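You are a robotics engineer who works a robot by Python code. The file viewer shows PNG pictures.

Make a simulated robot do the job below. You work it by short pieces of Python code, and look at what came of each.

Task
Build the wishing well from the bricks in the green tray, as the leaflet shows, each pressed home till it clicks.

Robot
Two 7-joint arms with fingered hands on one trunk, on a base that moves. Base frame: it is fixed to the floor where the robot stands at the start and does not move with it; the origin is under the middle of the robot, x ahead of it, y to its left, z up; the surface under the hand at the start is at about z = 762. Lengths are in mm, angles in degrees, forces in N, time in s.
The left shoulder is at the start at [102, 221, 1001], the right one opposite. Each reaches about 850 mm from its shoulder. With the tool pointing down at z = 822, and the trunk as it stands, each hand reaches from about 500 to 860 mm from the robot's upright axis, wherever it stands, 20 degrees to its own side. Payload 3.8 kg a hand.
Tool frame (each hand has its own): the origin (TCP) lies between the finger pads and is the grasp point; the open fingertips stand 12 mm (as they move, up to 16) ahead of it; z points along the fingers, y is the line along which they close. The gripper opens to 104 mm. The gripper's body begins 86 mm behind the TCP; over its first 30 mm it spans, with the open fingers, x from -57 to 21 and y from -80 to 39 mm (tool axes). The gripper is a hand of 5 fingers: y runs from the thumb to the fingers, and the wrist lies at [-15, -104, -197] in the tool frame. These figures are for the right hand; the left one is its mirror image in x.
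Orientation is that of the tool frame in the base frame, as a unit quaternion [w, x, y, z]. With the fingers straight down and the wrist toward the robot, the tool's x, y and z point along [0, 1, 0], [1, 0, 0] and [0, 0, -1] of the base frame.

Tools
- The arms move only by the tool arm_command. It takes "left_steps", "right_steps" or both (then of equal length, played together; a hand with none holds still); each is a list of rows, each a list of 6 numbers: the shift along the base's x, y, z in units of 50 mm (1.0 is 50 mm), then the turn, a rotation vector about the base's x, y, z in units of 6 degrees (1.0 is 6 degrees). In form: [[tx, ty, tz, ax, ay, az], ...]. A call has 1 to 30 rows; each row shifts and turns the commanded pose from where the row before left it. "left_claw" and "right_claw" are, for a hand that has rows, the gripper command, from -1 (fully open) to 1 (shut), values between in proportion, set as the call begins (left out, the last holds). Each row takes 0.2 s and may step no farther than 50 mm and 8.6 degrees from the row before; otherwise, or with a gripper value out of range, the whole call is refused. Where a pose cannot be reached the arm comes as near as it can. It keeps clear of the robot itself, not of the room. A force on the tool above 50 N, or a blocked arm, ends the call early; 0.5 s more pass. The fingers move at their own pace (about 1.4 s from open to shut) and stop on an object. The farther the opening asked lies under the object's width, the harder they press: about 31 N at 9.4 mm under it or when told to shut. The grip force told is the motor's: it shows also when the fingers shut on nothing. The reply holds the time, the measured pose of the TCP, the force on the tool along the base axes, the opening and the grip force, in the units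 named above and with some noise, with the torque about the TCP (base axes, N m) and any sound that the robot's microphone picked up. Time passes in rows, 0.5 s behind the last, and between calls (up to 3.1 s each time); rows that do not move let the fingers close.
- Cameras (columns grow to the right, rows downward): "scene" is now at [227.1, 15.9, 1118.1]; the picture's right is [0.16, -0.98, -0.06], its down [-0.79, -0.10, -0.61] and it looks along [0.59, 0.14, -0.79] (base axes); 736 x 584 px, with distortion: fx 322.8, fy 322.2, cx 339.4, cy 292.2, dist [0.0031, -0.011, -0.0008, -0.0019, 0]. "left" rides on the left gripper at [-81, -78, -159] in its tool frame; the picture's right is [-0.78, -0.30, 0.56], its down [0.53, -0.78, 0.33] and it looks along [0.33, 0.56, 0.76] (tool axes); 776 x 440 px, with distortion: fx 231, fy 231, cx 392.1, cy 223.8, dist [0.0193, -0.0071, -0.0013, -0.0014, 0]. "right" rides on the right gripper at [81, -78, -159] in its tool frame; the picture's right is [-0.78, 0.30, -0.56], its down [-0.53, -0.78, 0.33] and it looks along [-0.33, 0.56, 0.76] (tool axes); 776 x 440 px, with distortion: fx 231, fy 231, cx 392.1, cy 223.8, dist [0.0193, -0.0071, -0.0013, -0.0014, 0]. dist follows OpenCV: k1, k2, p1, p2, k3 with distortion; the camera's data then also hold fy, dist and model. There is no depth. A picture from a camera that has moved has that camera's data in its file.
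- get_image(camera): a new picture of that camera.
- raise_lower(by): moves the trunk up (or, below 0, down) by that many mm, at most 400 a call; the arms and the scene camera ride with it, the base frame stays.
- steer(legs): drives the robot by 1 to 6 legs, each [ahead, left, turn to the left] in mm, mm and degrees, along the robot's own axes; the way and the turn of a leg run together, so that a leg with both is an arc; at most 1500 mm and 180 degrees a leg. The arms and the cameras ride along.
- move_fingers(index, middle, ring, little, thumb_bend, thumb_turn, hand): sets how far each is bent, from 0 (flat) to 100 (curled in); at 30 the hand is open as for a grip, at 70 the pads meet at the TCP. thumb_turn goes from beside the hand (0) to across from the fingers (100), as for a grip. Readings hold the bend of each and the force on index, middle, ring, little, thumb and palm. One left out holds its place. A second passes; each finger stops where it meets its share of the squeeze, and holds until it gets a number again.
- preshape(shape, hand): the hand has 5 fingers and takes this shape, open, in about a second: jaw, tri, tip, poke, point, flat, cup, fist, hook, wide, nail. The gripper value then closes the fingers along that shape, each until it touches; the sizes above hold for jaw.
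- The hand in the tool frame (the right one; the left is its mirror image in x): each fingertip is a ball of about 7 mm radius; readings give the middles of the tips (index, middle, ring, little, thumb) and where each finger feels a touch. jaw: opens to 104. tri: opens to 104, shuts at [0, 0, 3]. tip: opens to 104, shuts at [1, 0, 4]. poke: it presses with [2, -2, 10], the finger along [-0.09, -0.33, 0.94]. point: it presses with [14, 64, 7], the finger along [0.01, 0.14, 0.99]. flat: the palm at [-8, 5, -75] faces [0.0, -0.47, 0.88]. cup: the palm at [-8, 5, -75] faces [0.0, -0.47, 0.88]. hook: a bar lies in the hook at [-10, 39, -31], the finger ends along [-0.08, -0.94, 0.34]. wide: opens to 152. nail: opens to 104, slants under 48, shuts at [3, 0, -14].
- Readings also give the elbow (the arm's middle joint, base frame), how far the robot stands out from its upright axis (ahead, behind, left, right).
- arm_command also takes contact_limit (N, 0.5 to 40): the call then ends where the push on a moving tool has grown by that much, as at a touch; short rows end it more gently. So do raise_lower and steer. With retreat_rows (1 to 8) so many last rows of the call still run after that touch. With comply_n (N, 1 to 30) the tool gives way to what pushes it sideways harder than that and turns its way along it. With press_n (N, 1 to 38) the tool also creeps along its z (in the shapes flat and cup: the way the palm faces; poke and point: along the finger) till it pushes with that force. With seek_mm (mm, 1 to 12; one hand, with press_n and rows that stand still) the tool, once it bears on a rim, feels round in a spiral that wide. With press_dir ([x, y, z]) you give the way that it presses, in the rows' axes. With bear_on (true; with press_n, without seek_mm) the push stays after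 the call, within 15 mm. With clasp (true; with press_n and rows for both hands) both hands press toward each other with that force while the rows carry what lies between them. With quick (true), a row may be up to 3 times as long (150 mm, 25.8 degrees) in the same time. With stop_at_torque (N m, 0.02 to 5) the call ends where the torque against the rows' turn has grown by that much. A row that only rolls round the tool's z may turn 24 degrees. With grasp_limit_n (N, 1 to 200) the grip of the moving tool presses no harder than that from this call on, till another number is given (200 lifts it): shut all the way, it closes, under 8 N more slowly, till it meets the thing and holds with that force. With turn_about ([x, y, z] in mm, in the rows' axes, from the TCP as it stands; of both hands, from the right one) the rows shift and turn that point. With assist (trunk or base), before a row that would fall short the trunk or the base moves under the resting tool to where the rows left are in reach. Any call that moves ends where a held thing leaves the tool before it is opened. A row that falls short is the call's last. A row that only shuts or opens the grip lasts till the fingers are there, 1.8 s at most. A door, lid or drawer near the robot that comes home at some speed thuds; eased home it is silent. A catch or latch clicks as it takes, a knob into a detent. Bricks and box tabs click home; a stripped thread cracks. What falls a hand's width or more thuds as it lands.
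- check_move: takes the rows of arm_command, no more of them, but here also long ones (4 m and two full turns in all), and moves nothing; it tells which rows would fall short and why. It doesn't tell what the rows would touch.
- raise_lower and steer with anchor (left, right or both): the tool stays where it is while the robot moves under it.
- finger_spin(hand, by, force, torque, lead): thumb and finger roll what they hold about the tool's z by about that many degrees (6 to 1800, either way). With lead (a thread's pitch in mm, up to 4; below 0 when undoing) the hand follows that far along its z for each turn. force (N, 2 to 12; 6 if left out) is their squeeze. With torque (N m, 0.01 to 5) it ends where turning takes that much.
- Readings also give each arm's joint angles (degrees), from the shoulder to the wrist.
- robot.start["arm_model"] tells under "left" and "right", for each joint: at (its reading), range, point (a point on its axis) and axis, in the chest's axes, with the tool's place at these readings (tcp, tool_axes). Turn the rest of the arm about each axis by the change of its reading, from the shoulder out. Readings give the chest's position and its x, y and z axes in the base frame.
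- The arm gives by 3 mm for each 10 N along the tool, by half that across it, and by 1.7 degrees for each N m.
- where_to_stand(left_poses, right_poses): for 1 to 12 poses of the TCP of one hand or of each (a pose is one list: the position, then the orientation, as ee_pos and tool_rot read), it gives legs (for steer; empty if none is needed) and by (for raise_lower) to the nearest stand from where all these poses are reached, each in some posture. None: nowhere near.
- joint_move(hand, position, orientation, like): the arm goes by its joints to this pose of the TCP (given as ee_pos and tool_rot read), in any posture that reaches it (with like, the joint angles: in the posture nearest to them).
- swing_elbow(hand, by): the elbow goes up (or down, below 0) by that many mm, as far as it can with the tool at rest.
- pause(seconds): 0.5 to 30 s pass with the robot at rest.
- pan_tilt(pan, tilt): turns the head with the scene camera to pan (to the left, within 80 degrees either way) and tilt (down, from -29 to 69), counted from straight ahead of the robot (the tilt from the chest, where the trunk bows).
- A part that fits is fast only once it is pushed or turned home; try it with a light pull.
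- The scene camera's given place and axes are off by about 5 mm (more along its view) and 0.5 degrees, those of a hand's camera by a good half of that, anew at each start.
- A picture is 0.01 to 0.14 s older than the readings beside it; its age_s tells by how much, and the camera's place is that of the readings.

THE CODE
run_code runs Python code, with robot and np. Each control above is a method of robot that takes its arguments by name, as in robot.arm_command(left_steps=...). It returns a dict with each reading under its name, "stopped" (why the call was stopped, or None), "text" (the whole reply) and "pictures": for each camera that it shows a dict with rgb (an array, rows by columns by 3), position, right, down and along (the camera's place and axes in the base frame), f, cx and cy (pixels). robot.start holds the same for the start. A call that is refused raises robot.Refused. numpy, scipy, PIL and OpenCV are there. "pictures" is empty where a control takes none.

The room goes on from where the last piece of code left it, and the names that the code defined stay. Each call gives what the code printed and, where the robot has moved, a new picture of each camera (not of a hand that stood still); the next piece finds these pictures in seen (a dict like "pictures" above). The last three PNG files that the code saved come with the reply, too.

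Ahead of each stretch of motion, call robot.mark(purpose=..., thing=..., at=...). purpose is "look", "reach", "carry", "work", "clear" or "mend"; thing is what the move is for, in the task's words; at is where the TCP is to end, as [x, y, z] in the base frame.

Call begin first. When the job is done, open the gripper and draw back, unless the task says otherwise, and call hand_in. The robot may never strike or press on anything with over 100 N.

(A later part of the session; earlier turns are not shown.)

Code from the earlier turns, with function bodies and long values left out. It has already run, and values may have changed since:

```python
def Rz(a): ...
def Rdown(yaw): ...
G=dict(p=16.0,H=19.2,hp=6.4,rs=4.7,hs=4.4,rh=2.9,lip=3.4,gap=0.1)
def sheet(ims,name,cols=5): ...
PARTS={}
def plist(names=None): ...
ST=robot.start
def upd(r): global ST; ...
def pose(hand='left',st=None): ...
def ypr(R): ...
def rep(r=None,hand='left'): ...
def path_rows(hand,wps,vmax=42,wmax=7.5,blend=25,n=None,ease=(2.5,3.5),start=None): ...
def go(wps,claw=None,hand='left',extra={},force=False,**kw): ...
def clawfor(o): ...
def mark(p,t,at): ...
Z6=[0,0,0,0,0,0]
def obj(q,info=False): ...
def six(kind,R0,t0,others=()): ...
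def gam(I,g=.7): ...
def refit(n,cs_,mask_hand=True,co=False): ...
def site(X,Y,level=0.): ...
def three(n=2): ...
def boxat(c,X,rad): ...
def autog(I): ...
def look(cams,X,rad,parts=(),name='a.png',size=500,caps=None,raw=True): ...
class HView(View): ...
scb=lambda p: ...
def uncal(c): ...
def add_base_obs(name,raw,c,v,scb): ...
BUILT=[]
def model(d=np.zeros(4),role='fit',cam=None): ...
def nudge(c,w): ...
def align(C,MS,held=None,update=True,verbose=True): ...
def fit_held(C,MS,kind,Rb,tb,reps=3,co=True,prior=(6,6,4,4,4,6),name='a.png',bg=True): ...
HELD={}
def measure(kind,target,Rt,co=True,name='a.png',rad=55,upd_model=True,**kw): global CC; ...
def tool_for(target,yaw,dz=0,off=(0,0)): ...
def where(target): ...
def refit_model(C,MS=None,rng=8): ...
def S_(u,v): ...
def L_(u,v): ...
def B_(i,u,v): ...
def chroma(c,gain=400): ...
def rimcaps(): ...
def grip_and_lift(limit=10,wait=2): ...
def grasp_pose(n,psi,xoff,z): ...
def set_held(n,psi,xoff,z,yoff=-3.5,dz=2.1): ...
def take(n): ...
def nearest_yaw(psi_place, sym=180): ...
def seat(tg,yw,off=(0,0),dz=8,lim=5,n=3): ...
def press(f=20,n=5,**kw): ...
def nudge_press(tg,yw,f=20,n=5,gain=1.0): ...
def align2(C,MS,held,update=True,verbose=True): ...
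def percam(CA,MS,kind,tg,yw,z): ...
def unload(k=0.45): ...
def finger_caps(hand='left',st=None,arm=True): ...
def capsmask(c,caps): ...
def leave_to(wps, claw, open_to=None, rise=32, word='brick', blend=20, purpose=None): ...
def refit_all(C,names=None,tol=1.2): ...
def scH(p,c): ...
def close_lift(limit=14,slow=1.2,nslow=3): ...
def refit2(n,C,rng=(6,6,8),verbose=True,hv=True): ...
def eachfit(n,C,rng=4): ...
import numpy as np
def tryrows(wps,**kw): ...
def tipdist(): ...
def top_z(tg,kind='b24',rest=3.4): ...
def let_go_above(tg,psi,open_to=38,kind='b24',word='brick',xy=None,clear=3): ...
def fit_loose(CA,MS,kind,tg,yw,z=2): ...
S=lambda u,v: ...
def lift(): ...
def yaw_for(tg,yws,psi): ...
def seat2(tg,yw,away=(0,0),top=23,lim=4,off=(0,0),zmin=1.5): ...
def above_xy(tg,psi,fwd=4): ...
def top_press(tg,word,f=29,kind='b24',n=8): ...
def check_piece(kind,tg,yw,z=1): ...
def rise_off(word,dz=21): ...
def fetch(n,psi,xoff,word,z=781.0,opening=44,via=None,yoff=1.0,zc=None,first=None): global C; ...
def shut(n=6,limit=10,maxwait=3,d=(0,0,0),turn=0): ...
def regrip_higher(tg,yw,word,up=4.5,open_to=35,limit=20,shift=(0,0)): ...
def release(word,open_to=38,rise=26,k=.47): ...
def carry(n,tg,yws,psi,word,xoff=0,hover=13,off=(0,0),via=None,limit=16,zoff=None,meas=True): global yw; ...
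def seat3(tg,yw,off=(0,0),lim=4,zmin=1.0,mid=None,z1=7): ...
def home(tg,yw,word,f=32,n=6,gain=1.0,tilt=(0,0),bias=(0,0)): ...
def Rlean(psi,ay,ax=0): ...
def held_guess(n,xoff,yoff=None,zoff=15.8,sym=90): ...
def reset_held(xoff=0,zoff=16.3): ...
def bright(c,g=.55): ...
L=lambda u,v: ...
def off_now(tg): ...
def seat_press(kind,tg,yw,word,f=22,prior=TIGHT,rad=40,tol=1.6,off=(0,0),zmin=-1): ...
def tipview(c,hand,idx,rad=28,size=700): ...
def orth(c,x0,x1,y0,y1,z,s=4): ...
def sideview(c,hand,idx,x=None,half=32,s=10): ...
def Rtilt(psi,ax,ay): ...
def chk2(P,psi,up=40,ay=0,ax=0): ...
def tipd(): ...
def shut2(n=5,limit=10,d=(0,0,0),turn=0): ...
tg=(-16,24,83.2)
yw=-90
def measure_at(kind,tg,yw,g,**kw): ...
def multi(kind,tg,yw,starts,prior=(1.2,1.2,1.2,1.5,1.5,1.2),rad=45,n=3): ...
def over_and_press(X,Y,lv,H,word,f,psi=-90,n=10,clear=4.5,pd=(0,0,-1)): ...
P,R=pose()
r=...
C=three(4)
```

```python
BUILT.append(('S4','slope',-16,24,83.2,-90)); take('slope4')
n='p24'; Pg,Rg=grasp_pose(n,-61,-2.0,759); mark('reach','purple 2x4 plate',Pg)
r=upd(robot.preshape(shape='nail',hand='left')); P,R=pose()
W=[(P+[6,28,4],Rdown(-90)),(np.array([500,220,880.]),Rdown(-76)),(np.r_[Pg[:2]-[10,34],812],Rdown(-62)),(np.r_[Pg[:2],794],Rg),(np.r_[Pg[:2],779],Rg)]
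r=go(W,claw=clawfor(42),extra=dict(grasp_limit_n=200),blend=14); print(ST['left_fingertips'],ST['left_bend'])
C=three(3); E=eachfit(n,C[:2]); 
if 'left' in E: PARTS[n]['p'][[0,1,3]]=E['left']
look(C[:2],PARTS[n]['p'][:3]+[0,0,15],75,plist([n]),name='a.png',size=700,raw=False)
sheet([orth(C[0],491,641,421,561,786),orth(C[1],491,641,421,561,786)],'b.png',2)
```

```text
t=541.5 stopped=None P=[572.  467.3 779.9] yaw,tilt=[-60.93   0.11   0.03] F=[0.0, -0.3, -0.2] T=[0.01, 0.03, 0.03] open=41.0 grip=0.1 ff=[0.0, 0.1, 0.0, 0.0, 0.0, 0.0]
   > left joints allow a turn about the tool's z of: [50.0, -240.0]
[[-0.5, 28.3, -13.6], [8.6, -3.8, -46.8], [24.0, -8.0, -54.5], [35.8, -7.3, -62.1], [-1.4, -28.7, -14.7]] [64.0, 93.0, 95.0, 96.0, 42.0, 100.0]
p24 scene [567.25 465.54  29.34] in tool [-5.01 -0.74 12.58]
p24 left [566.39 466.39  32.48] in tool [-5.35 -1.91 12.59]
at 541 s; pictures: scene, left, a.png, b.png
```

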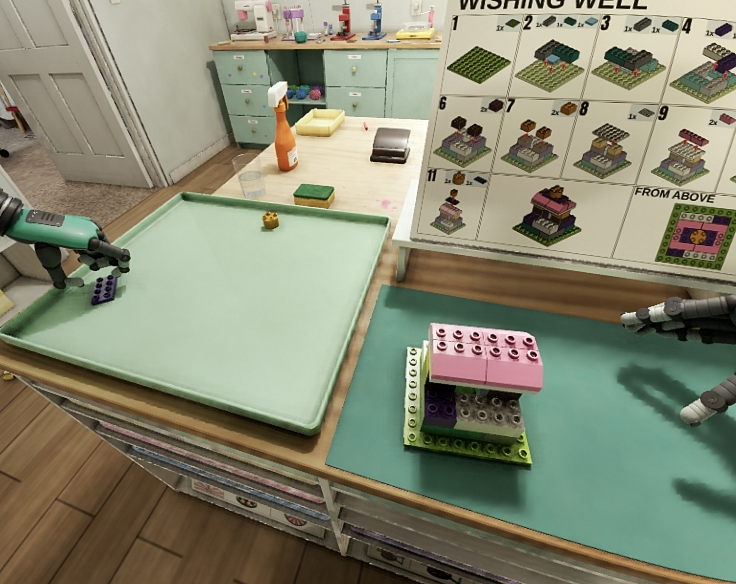

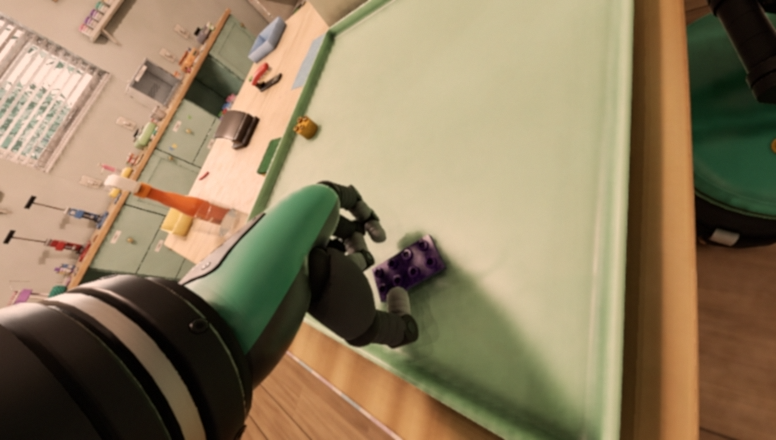

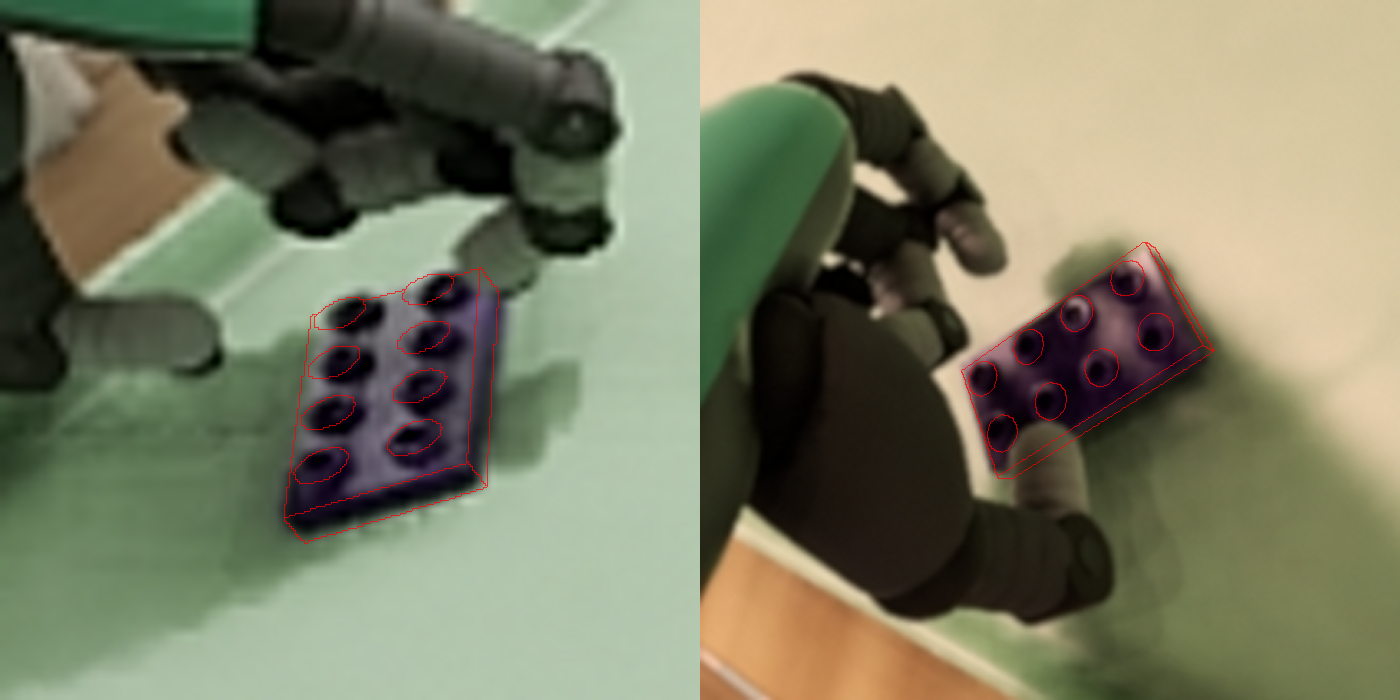

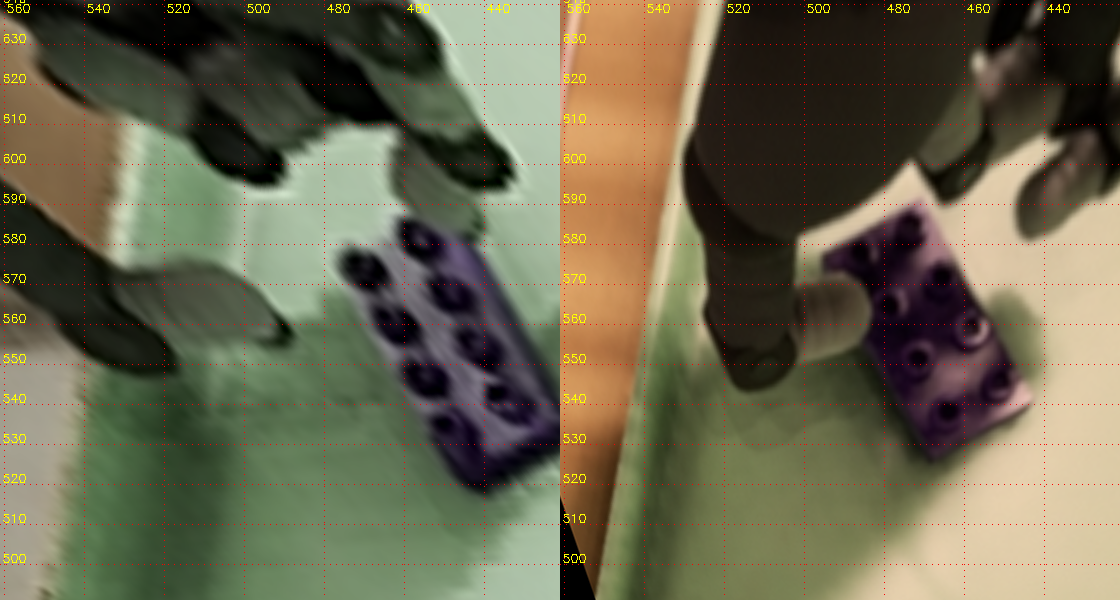

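```python
print(PARTS); print(BUILT); print(G)
print({k:v for k,v in ST.items() if k.startswith('left')})
C=three(2)
from PIL import Image
for c,nm in zip(C,['s','l','r']):
    Image.fromarray(np.asarray(c['rgb']).astype(np.uint8)).resize((c['rgb'].shape[1]*2,c['rgb'].shape[0]*2),Image.LANCZOS).save(nm+'.png')
```

```text
{'round': {'kind': 'round', 'p': array([781.7 , 238.97, 767.32, -10.67])}, 'p24': {'kind': 'p24', 'p': array([566.39, 466.39, 767.32,  32.48])}, 'base': {'kind': 'base', 'p': array([432.01, -93.07, 762.3 ,  -2.35])}}
[('A', 'b24', 16, 32, 0, 0), ('tile', 'tile', 0, 0, 0, 0), ('B', 'b24', 32, -16, 0, 90), ('D', 'b24', -32, 16, 0, -90), ('C', 'b24', -16, -32, 0, 0), ('E', 'b24', 16, -32, 19.2, 0), ('F', 'b24', 32, 16, 19.2, 90), ('H', 'b24', -16, 32, 19.2, 0), ('G', 'b24', -32, -16, 19.2, 90), ('Br1', 'b22', 0, 32, 38.4, 0), ('Br2', 'b22', 0, -32, 38.4, 0), ('O1', 'b22', 0, 32, 57.6, 0), ('O2', 'b22', 0, -32, 57.6, 0), ('P46', 'p46', 0, 0, 76.8, 90), ('S1', 'slope', 16, -24, 83.2, 90), ('S2', 'slope', 16, 24, 83.2, 90), ('S3', 'slope', -16, -24, 83.2, -90), ('S4', 'slope', -16, 24, 83.2, -90)]
{'p': 16.0, 'H': 19.2, 'hp': 6.3, 'rs': 4.5, 'hs': 3.8, 'rh': 2.9, 'lip': 7.7, 'gap': 0.4}
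{'left_ee_pos': [572.0, 467.3, 779.9], 'left_tool_rot': [-0.001, 0.968, 0.251, 0.0], 'left_ft_force': [0.0, -0.3, -0.2], 'left_wrist_torque': [0.01, 0.03, 0.03], 'left_opening': 41.0, 'left_grip_force': 0.1, 'left_shape': 'nail', 'left_bend': [64.0, 93.0, 95.0, 96.0, 42.0, 100.0], 'left_finger forces': [0.0, 0.1, 0.0, 0.0, 0.0, 0.0], 'left_fingertips': [[-0.5, 28.3, -13.6], [8.6, -3.8, -46.8], [24.0, -8.0, -54.5], [35.8, -7.3, -62.1], [-1.4, -28.7, -14.7]], 'left_joint angles': [128.2, 72.5, -119.1, 66.6, 135.9, -71.1, -77.6], 'left_elbow': [215.9, 489.9, 1020.4], "left joints allow a turn about the tool's z of": [50.0, -240.0], 'left_mean force': [-3.96, 2.51, 31.66], 'left_touch': [[-1.0, 0.8, 6.7], None, None, None, [-2.3, -8.7, 10.7]]}
at 541 s; pictures: s.png, l.png, r.png
```

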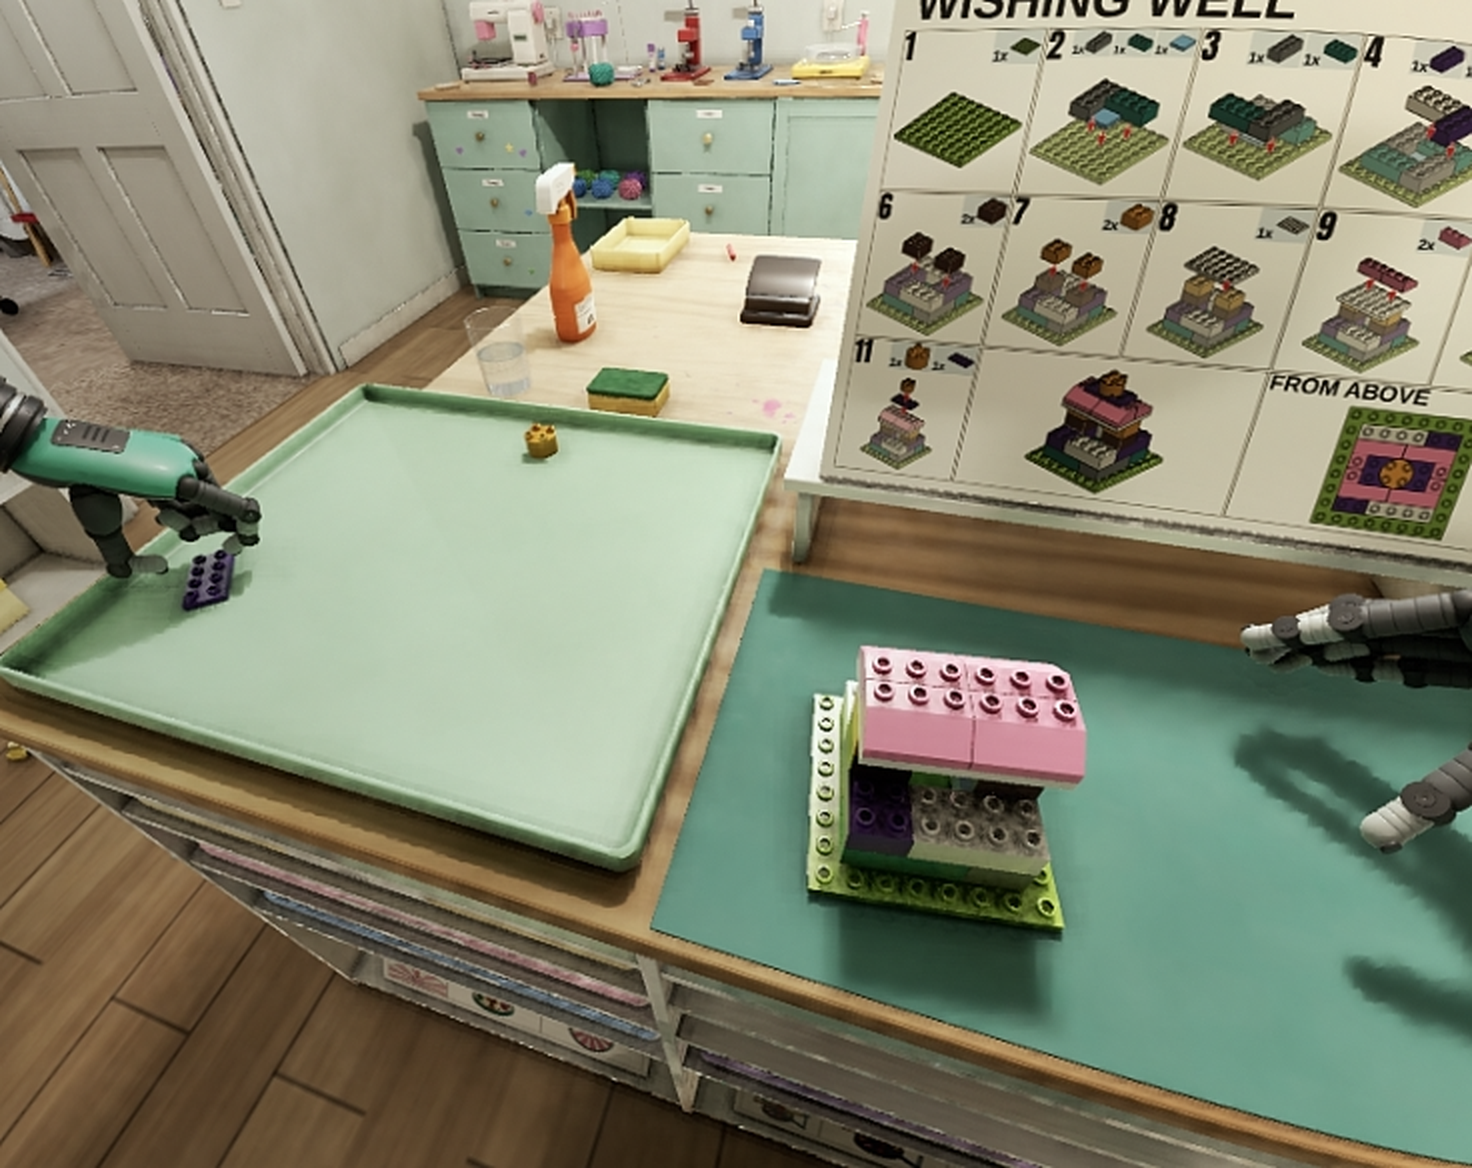

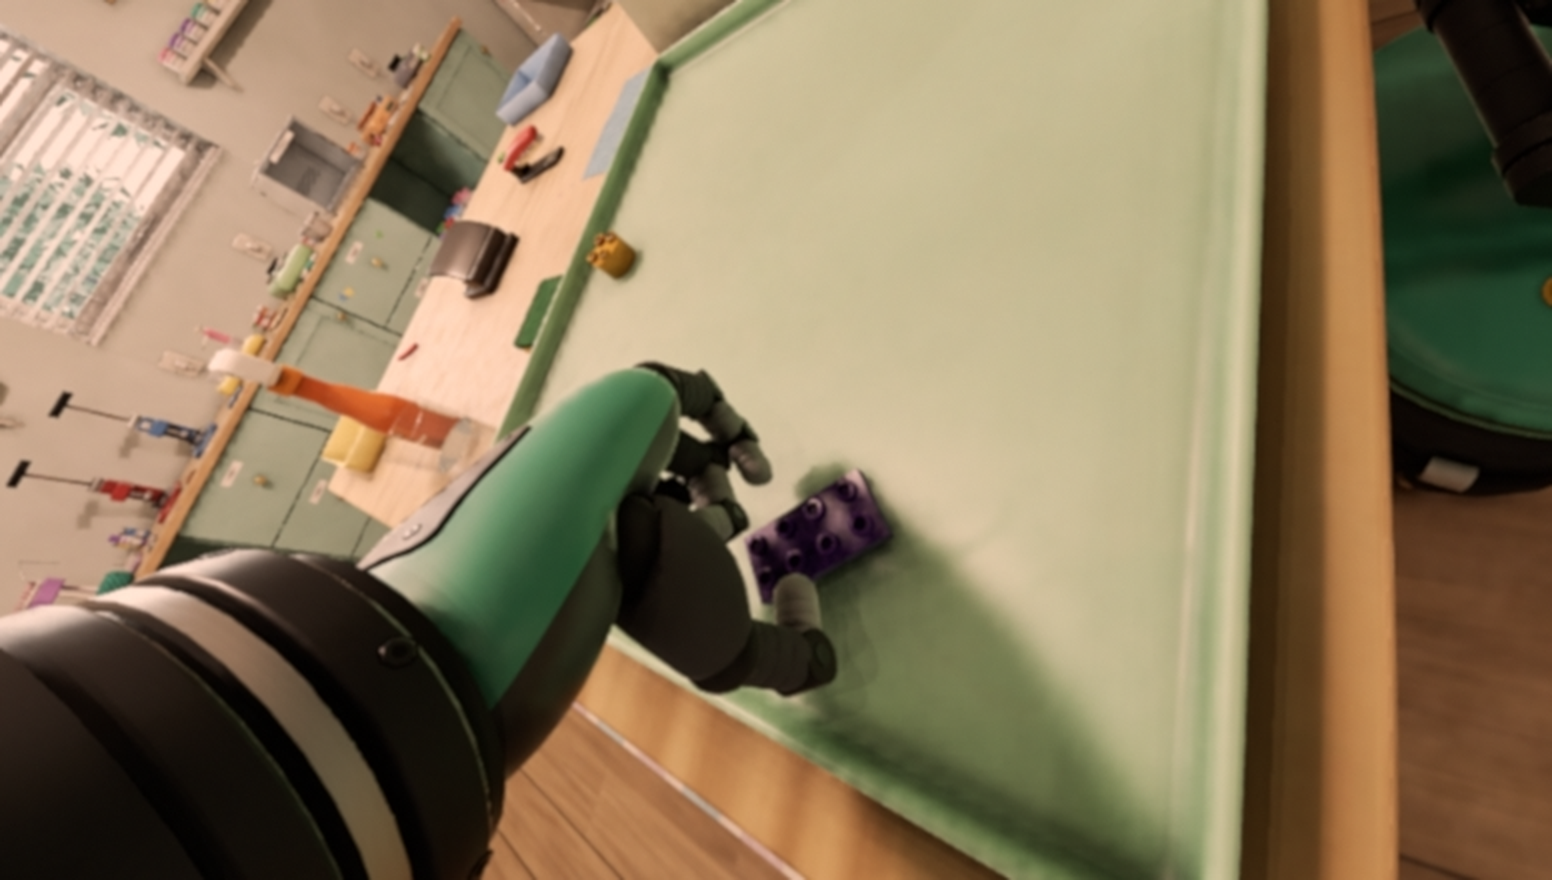

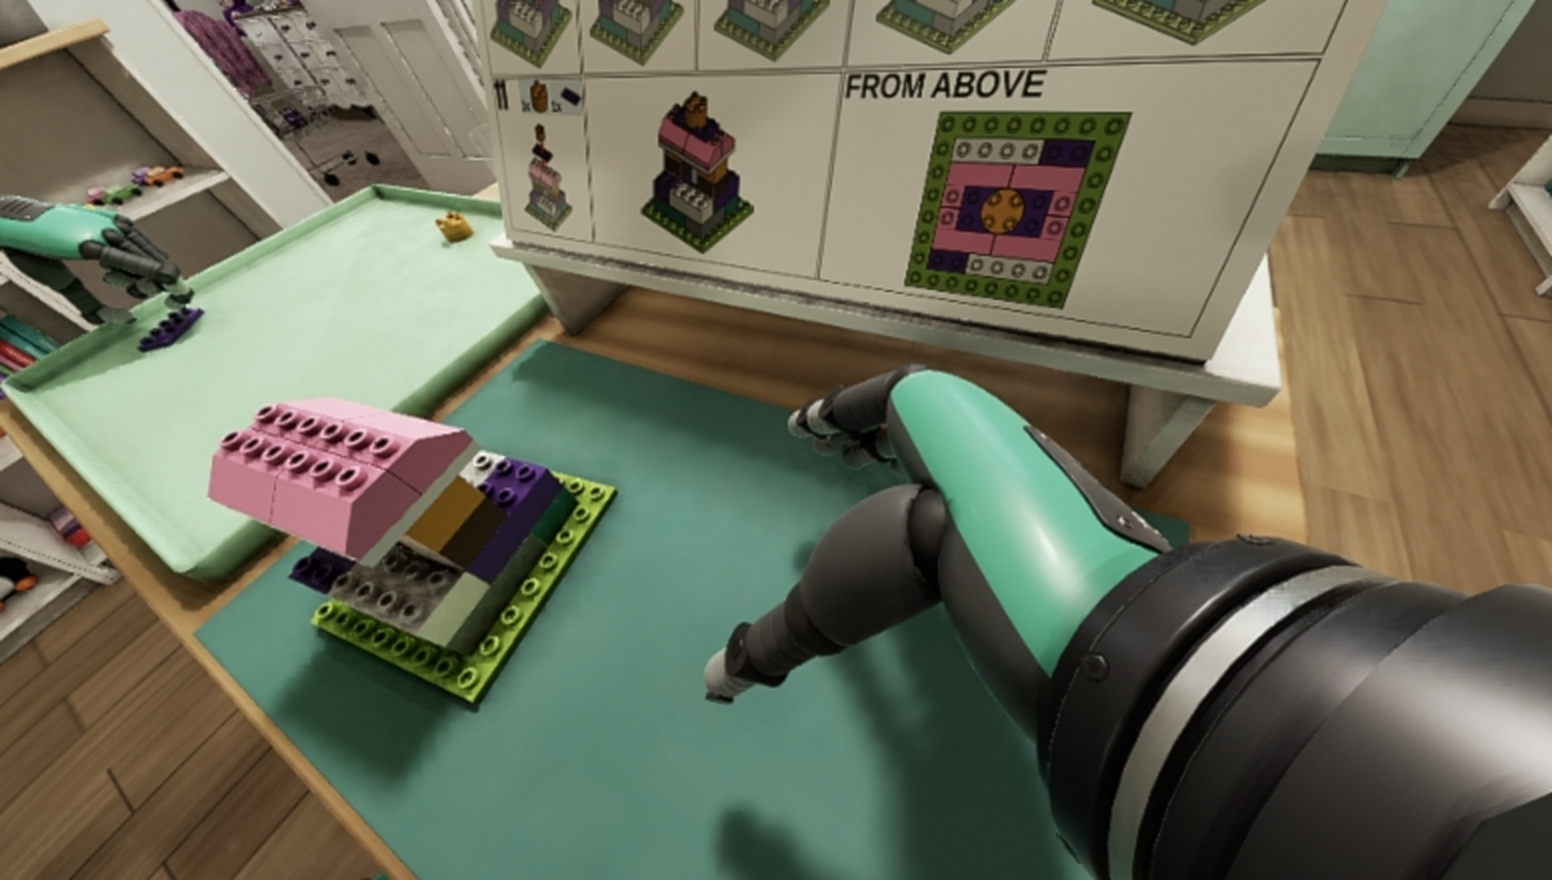

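```python
PARTS['p24']['p'][[0,1,3]]=[567,466,29.8]
E=eachfit('p24',C[:2],rng=2)
look(C[:2],PARTS['p24']['p'][:3]+[0,0,6],50,plist(['p24']),name='a.png',size=700,raw=True)
P,R=pose(); print(P,ypr(R))
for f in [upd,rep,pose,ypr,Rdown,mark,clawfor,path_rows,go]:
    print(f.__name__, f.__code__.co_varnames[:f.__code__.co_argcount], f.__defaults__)
```

```text
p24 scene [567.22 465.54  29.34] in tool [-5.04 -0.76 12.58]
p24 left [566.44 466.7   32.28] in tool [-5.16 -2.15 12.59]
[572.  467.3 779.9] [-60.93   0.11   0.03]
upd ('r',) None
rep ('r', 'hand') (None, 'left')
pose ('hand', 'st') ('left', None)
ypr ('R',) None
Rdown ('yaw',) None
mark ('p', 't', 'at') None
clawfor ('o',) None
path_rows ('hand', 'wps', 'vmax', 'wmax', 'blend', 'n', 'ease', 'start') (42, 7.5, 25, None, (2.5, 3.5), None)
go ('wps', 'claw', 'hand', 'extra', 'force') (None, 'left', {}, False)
at 541 s; pictures: a.png
```

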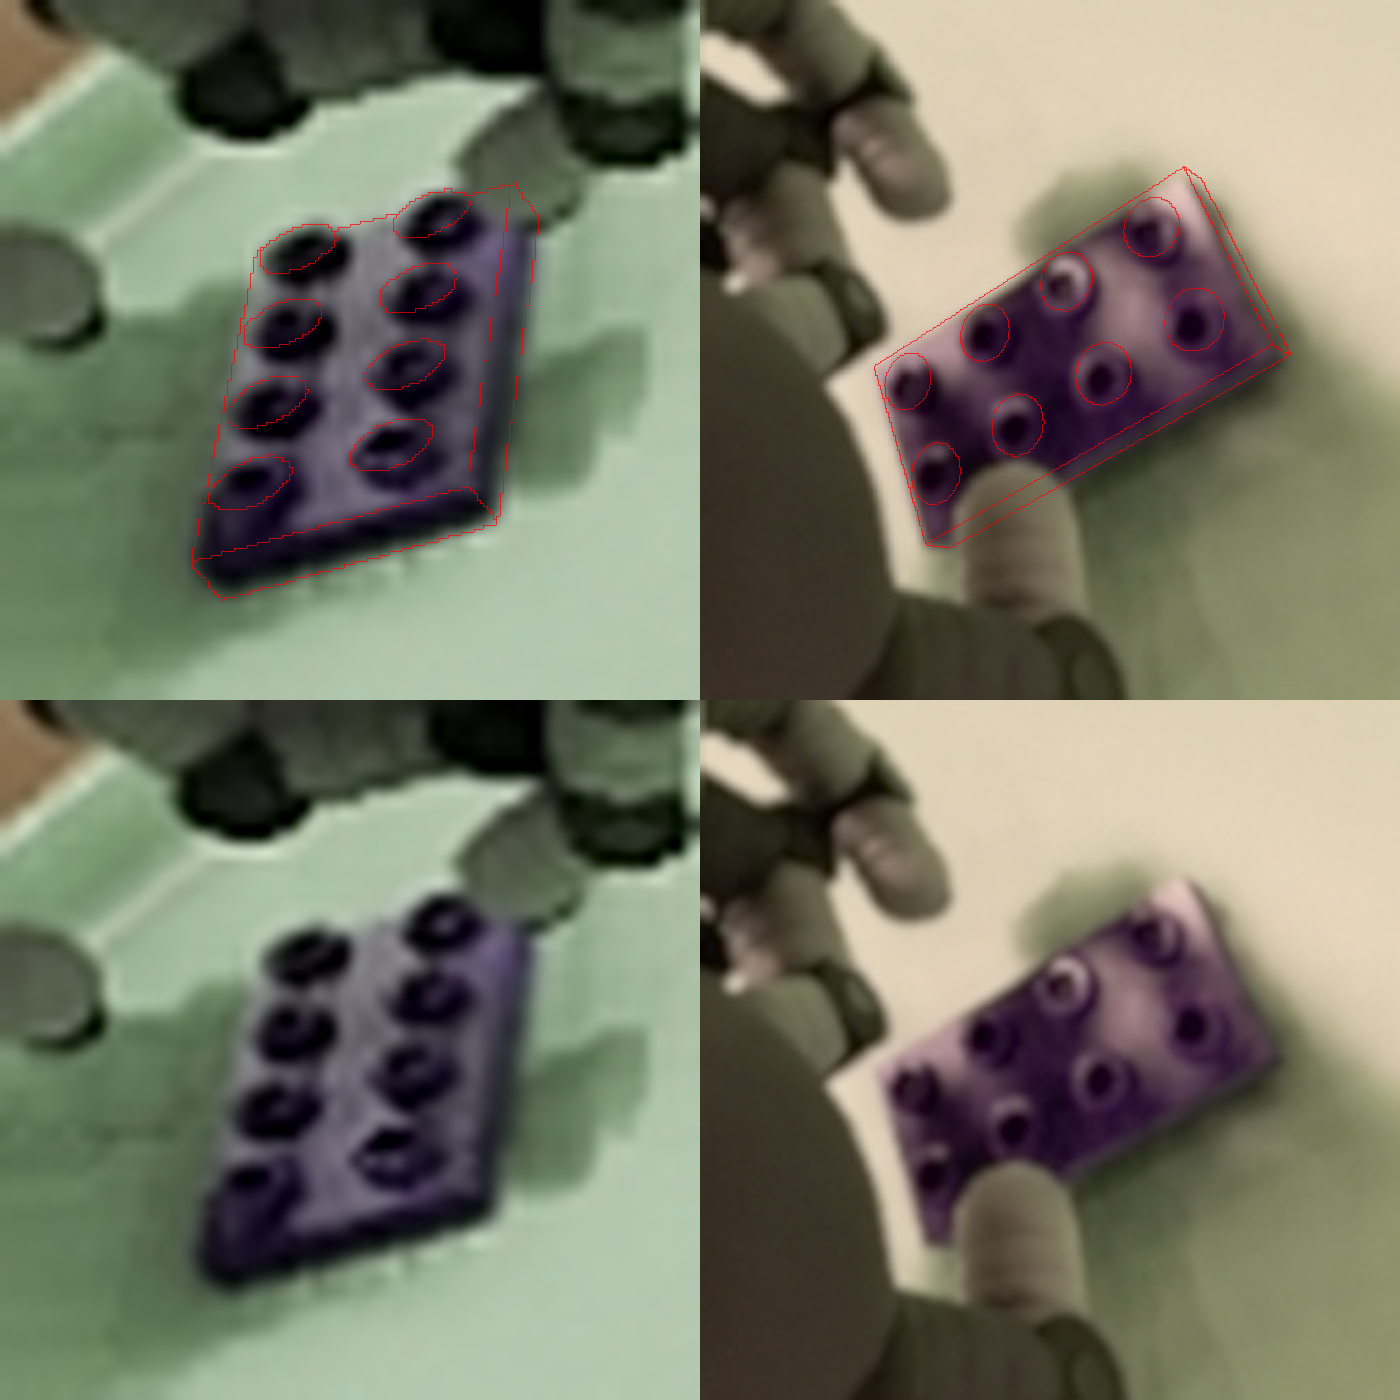

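```python
PARTS['p24']['p'][[0,1,3]]=[566.8,466.2,30.2]
psi=30.2-90
Rg=Rtilt(psi,-0.7,0)
Pg=np.array([566.8,466.2,763.5])-Rdown(psi)@np.array([-0.7,-0.2,0]); 
mark('reach','purple plate',[Pg[0],Pg[1],760])
P,R=pose()
r=go([(np.r_[Pg[:2],773],Rg),(Pg,Rg)],blend=4,vmax=8)
print(r['stopped'])
if not r['stopped']:
    r=press(3,4); print(r['text'])
```

```text
t=542.9 stopped=None P=[565.7 467.  762. ] yaw,tilt=[-60.09  -0.61   0.07] F=[0.5, 0.4, -0.1] T=[-0.03, 0.01, 0.05] open=41.0 grip=0.1 ff=[0.0, 0.1, 0.0, 0.0, 0.0, 0.0]
   > left joints allow a turn about the tool's z of: [60.0, -240.0]
None
t=543.9 stopped=None P=[566.4 466.7 759.9] yaw,tilt=[-59.98  -0.58  -0.04] F=[0.1, 1.2, 2.8] T=[0.02, 0.01, -0.01] open=41.7 grip=0.0 ff=[1.1, 0.0, 0.0, 0.0, 1.9, 0.0]
   > left_mean force: [0.03, 0.26, 0.68]
   > left_touch: [[-4.7, 23.7, -5.9], -, -, -, [2.2, -24.5, -7.6]]
   > right_mean force: [0.17, -0.23, 0.1]
   > left joints allow a turn about the tool's z of: [60.0, -240.0]
time_s: 543.9
left_ee_pos: [566.4, 466.7, 759.9]
left_tool_rot: [0.005, 0.966, 0.259, -0.001]
left_ft_force: [0.1, 1.2, 2.8]
left_mean force: [0.03, 0.26, 0.68]
left_wrist_torque: [0.02, 0.01, -0.01]
left_opening: 41.7
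left_grip_force: 0.0
left_shape: nail
left_bend: [64.0, 93.0, 95.0, 96.0, 42.0, 100.0]
left_finger forces: [1.1, 0.0, 0.0, 0.0, 1.9, 0.0]
left_fingertips: [[-0.5, 28.3, -13.6], [8.6, -3.8, -46.8], [24.0, -8.0, -54.5], [35.8, -7.3, -62.1], [-1.4, -28.7, -14.7]]
left_touch: [[-4.7, 23.7, -5.9], -, -, -, [2.2, -24.5, -7.6]]
left_joint angles: [125.5, 73.7, -118.8, 67.9, 136.8, -68.5, -78.5]
left_elbow: [210.3, 493.5, 1011.1]
right_ee_pos: [462.9, -288.8, 824.0]
right_tool_rot: [-0.268, 0.656, 0.654, 0.265]
right_ft_force: [0.2, 0.3, -0.5]
right_mean force: [0.17, -0.23, 0.1]
right_wrist_torque: [-0.03, -0.01, 0.02]
right_opening: 103.7
right_grip_force: 0.1
right_shape: jaw
right_bend: [30.0, 30.0, 30.0, 30.0, 30.0, 97.0]
right_finger forces: [0.0, 0.1, 0.1, 0.1, 0.0, 0.0]
right_fingertips: [[6.0, 58.2, 2.5], [-10.9, 59.6, 3.7], [-27.9, 59.1, -0.1], [-42.9, 56.9, -18.8], [-0.2, -59.3, 2.2]]
right_joint angles: [92.6, 108.6, -83.5, 125.7, -51.7, 33.4, -171.4]
right_elbow: [44.4, -506.1, 1018.8]
left joints allow a turn about the tool's z of: [60.0, -240.0]
trunk travel left (down, up): [-97.0, 360.0]
robot x, y, heading: [-0.9, 5.4, 0.1]
stands out: [632.0, 317.0, 627.0, 568.0]
chest position: [66.6, 0.1, 1007.5]
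chest axes: [[0.943, 0.0001, -0.3327], [-0.0001, 1.0, 0.0001], [0.3327, -0.0001, 0.943]]
head pan, tilt: [7.9, 24.9]
at 544 s; pictures: scene, left
```

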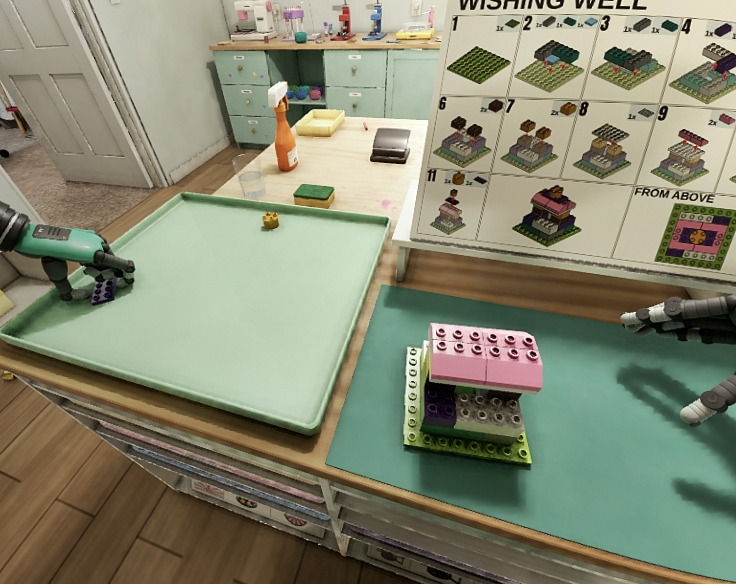

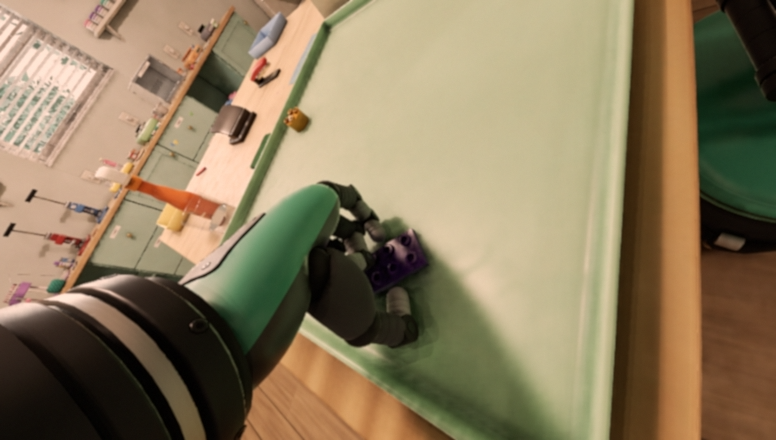

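```python
r=upd(robot.arm_command(left_steps=[Z6]*7,left_claw=1,grasp_limit_n=5,press_n=3,press_dir=[0,0,-1])); rep(r); print(ST['left_fingertips'],tipd())
C=three(2); look(C[:2],PARTS['p24']['p'][:3]+[0,0,6],50,plist(['p24']),name='a.png',size=700,raw=True)
```

```text
t=545.8 stopped=None P=[566.6 466.5 759.6] yaw,tilt=[-60.09  -0.61   0.07] F=[-0.2, 1.1, 3.7] T=[0.01, 0.0, -0.07] open=27.5 grip=4.9 ff=[7.3, 0.0, 0.0, 0.1, 7.4, 0.0]
   > left_mean force: [-0.28, 0.8, 3.07]
   > left_touch: [[-1.1, 14.8, -10.8], -, -, -, [0.3, -16.9, -10.1]]
   > right_mean force: [-0.21, 0.14, -0.15]
   > left joints allow a turn about the tool's z of: [60.0, -240.0]
[[-2.4, 19.7, -14.5], [8.9, -2.6, -55.3], [24.0, -7.2, -62.6], [35.6, -6.9, -67.4], [-2.1, -21.7, -15.3]] 41.4
at 546 s; pictures: scene, left, a.png
```

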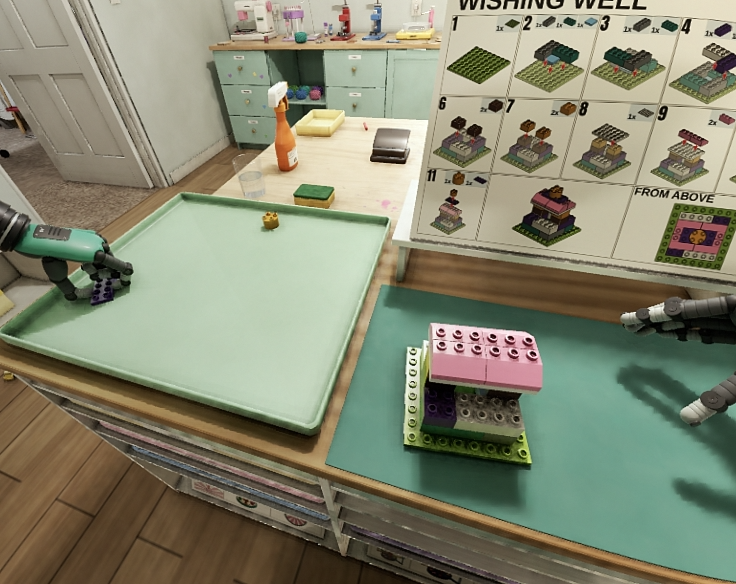

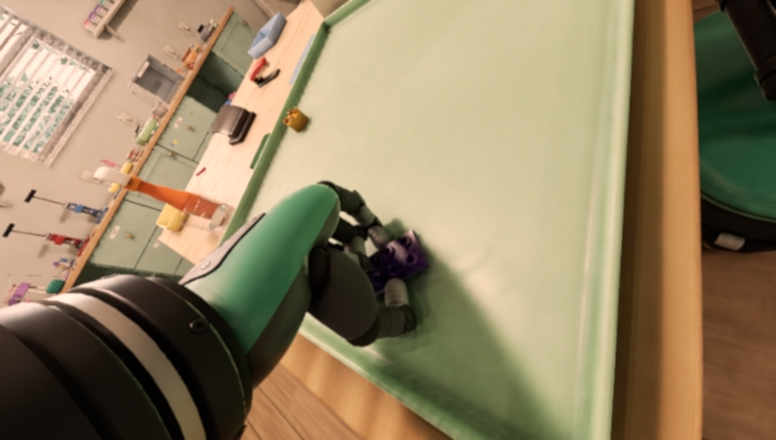

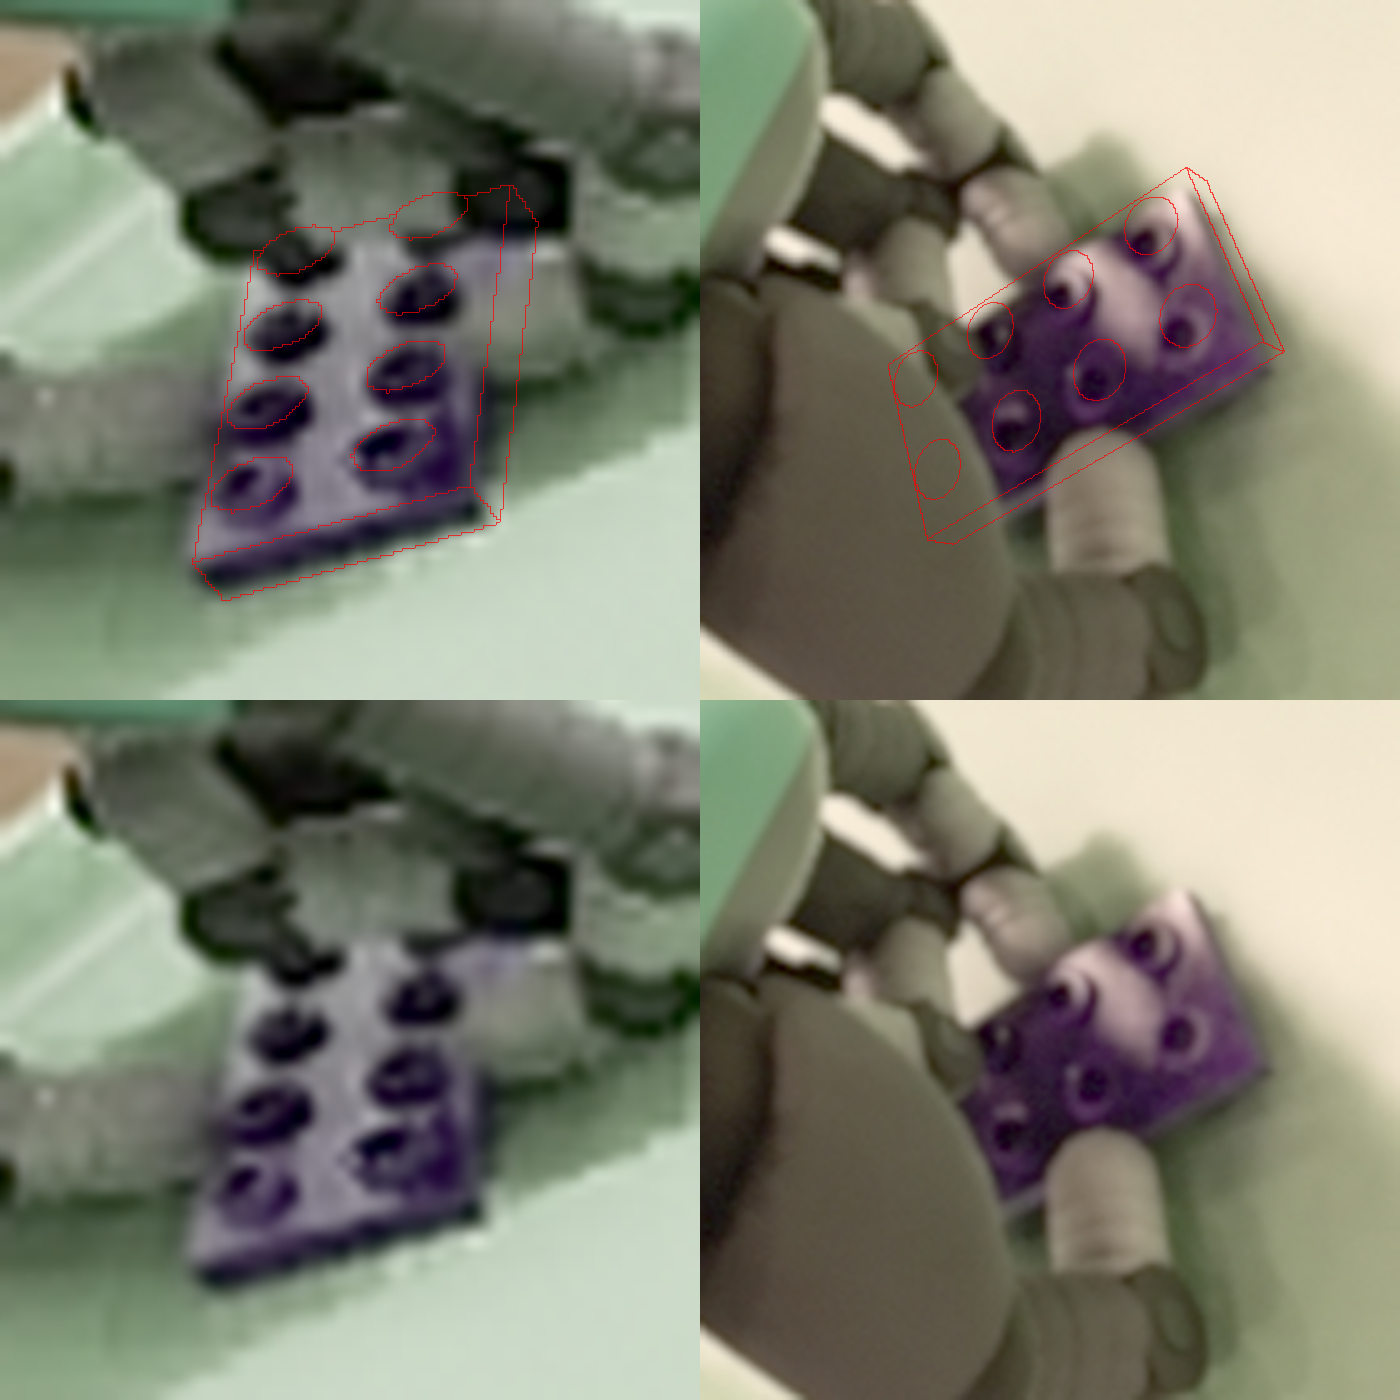

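```python
tg=(0,0,102.4)
P,R=pose()
HELD['kind']='p24'; HELD['name']='p24'
HELD['R']=R.T@Rz(30.0); HELD['t']=np.array([-0.7,-1.0,-7.7])
mark('carry','purple plate',site(*tg)+[0,0,-4.5])
r=upd(robot.arm_command(left_steps=[[0,0,.08,0,0,0],[0,0,.16,0,0,0],[0,0,.16,0,0,0],[0,0,.16,0,0,0]])); rep(r); print(ST['left_fingertips'],tipd())
P,R=pose()
C=three(2); look(C[:2],P+[0,0,12],50,[('p24',R@HELD['R'],P+R@HELD['t'])],name='a.png',size=700,raw=True)
```

```text
t=547.0 stopped=None P=[565.7 465.6 786.3] yaw,tilt=[-59.73  -0.63  -0.29] F=[0.6, 0.4, -0.6] T=[0.03, 0.01, -0.04] open=26.9 grip=5.2 ff=[5.0, 0.0, 0.0, 0.1, 4.7, 0.1]
   > left_touch: [[0.0, 14.4, -11.3], -, -, -, [-0.4, -15.8, -9.5]]
   > left joints allow a turn about the tool's z of: [60.0, -240.0]
[[-2.4, 19.7, -14.5], [8.5, -2.9, -57.6], [24.4, -5.9, -63.8], [37.0, -6.2, -68.8], [-2.1, -21.7, -15.3]] 41.4
at 547 s; pictures: scene, left, a.png
```

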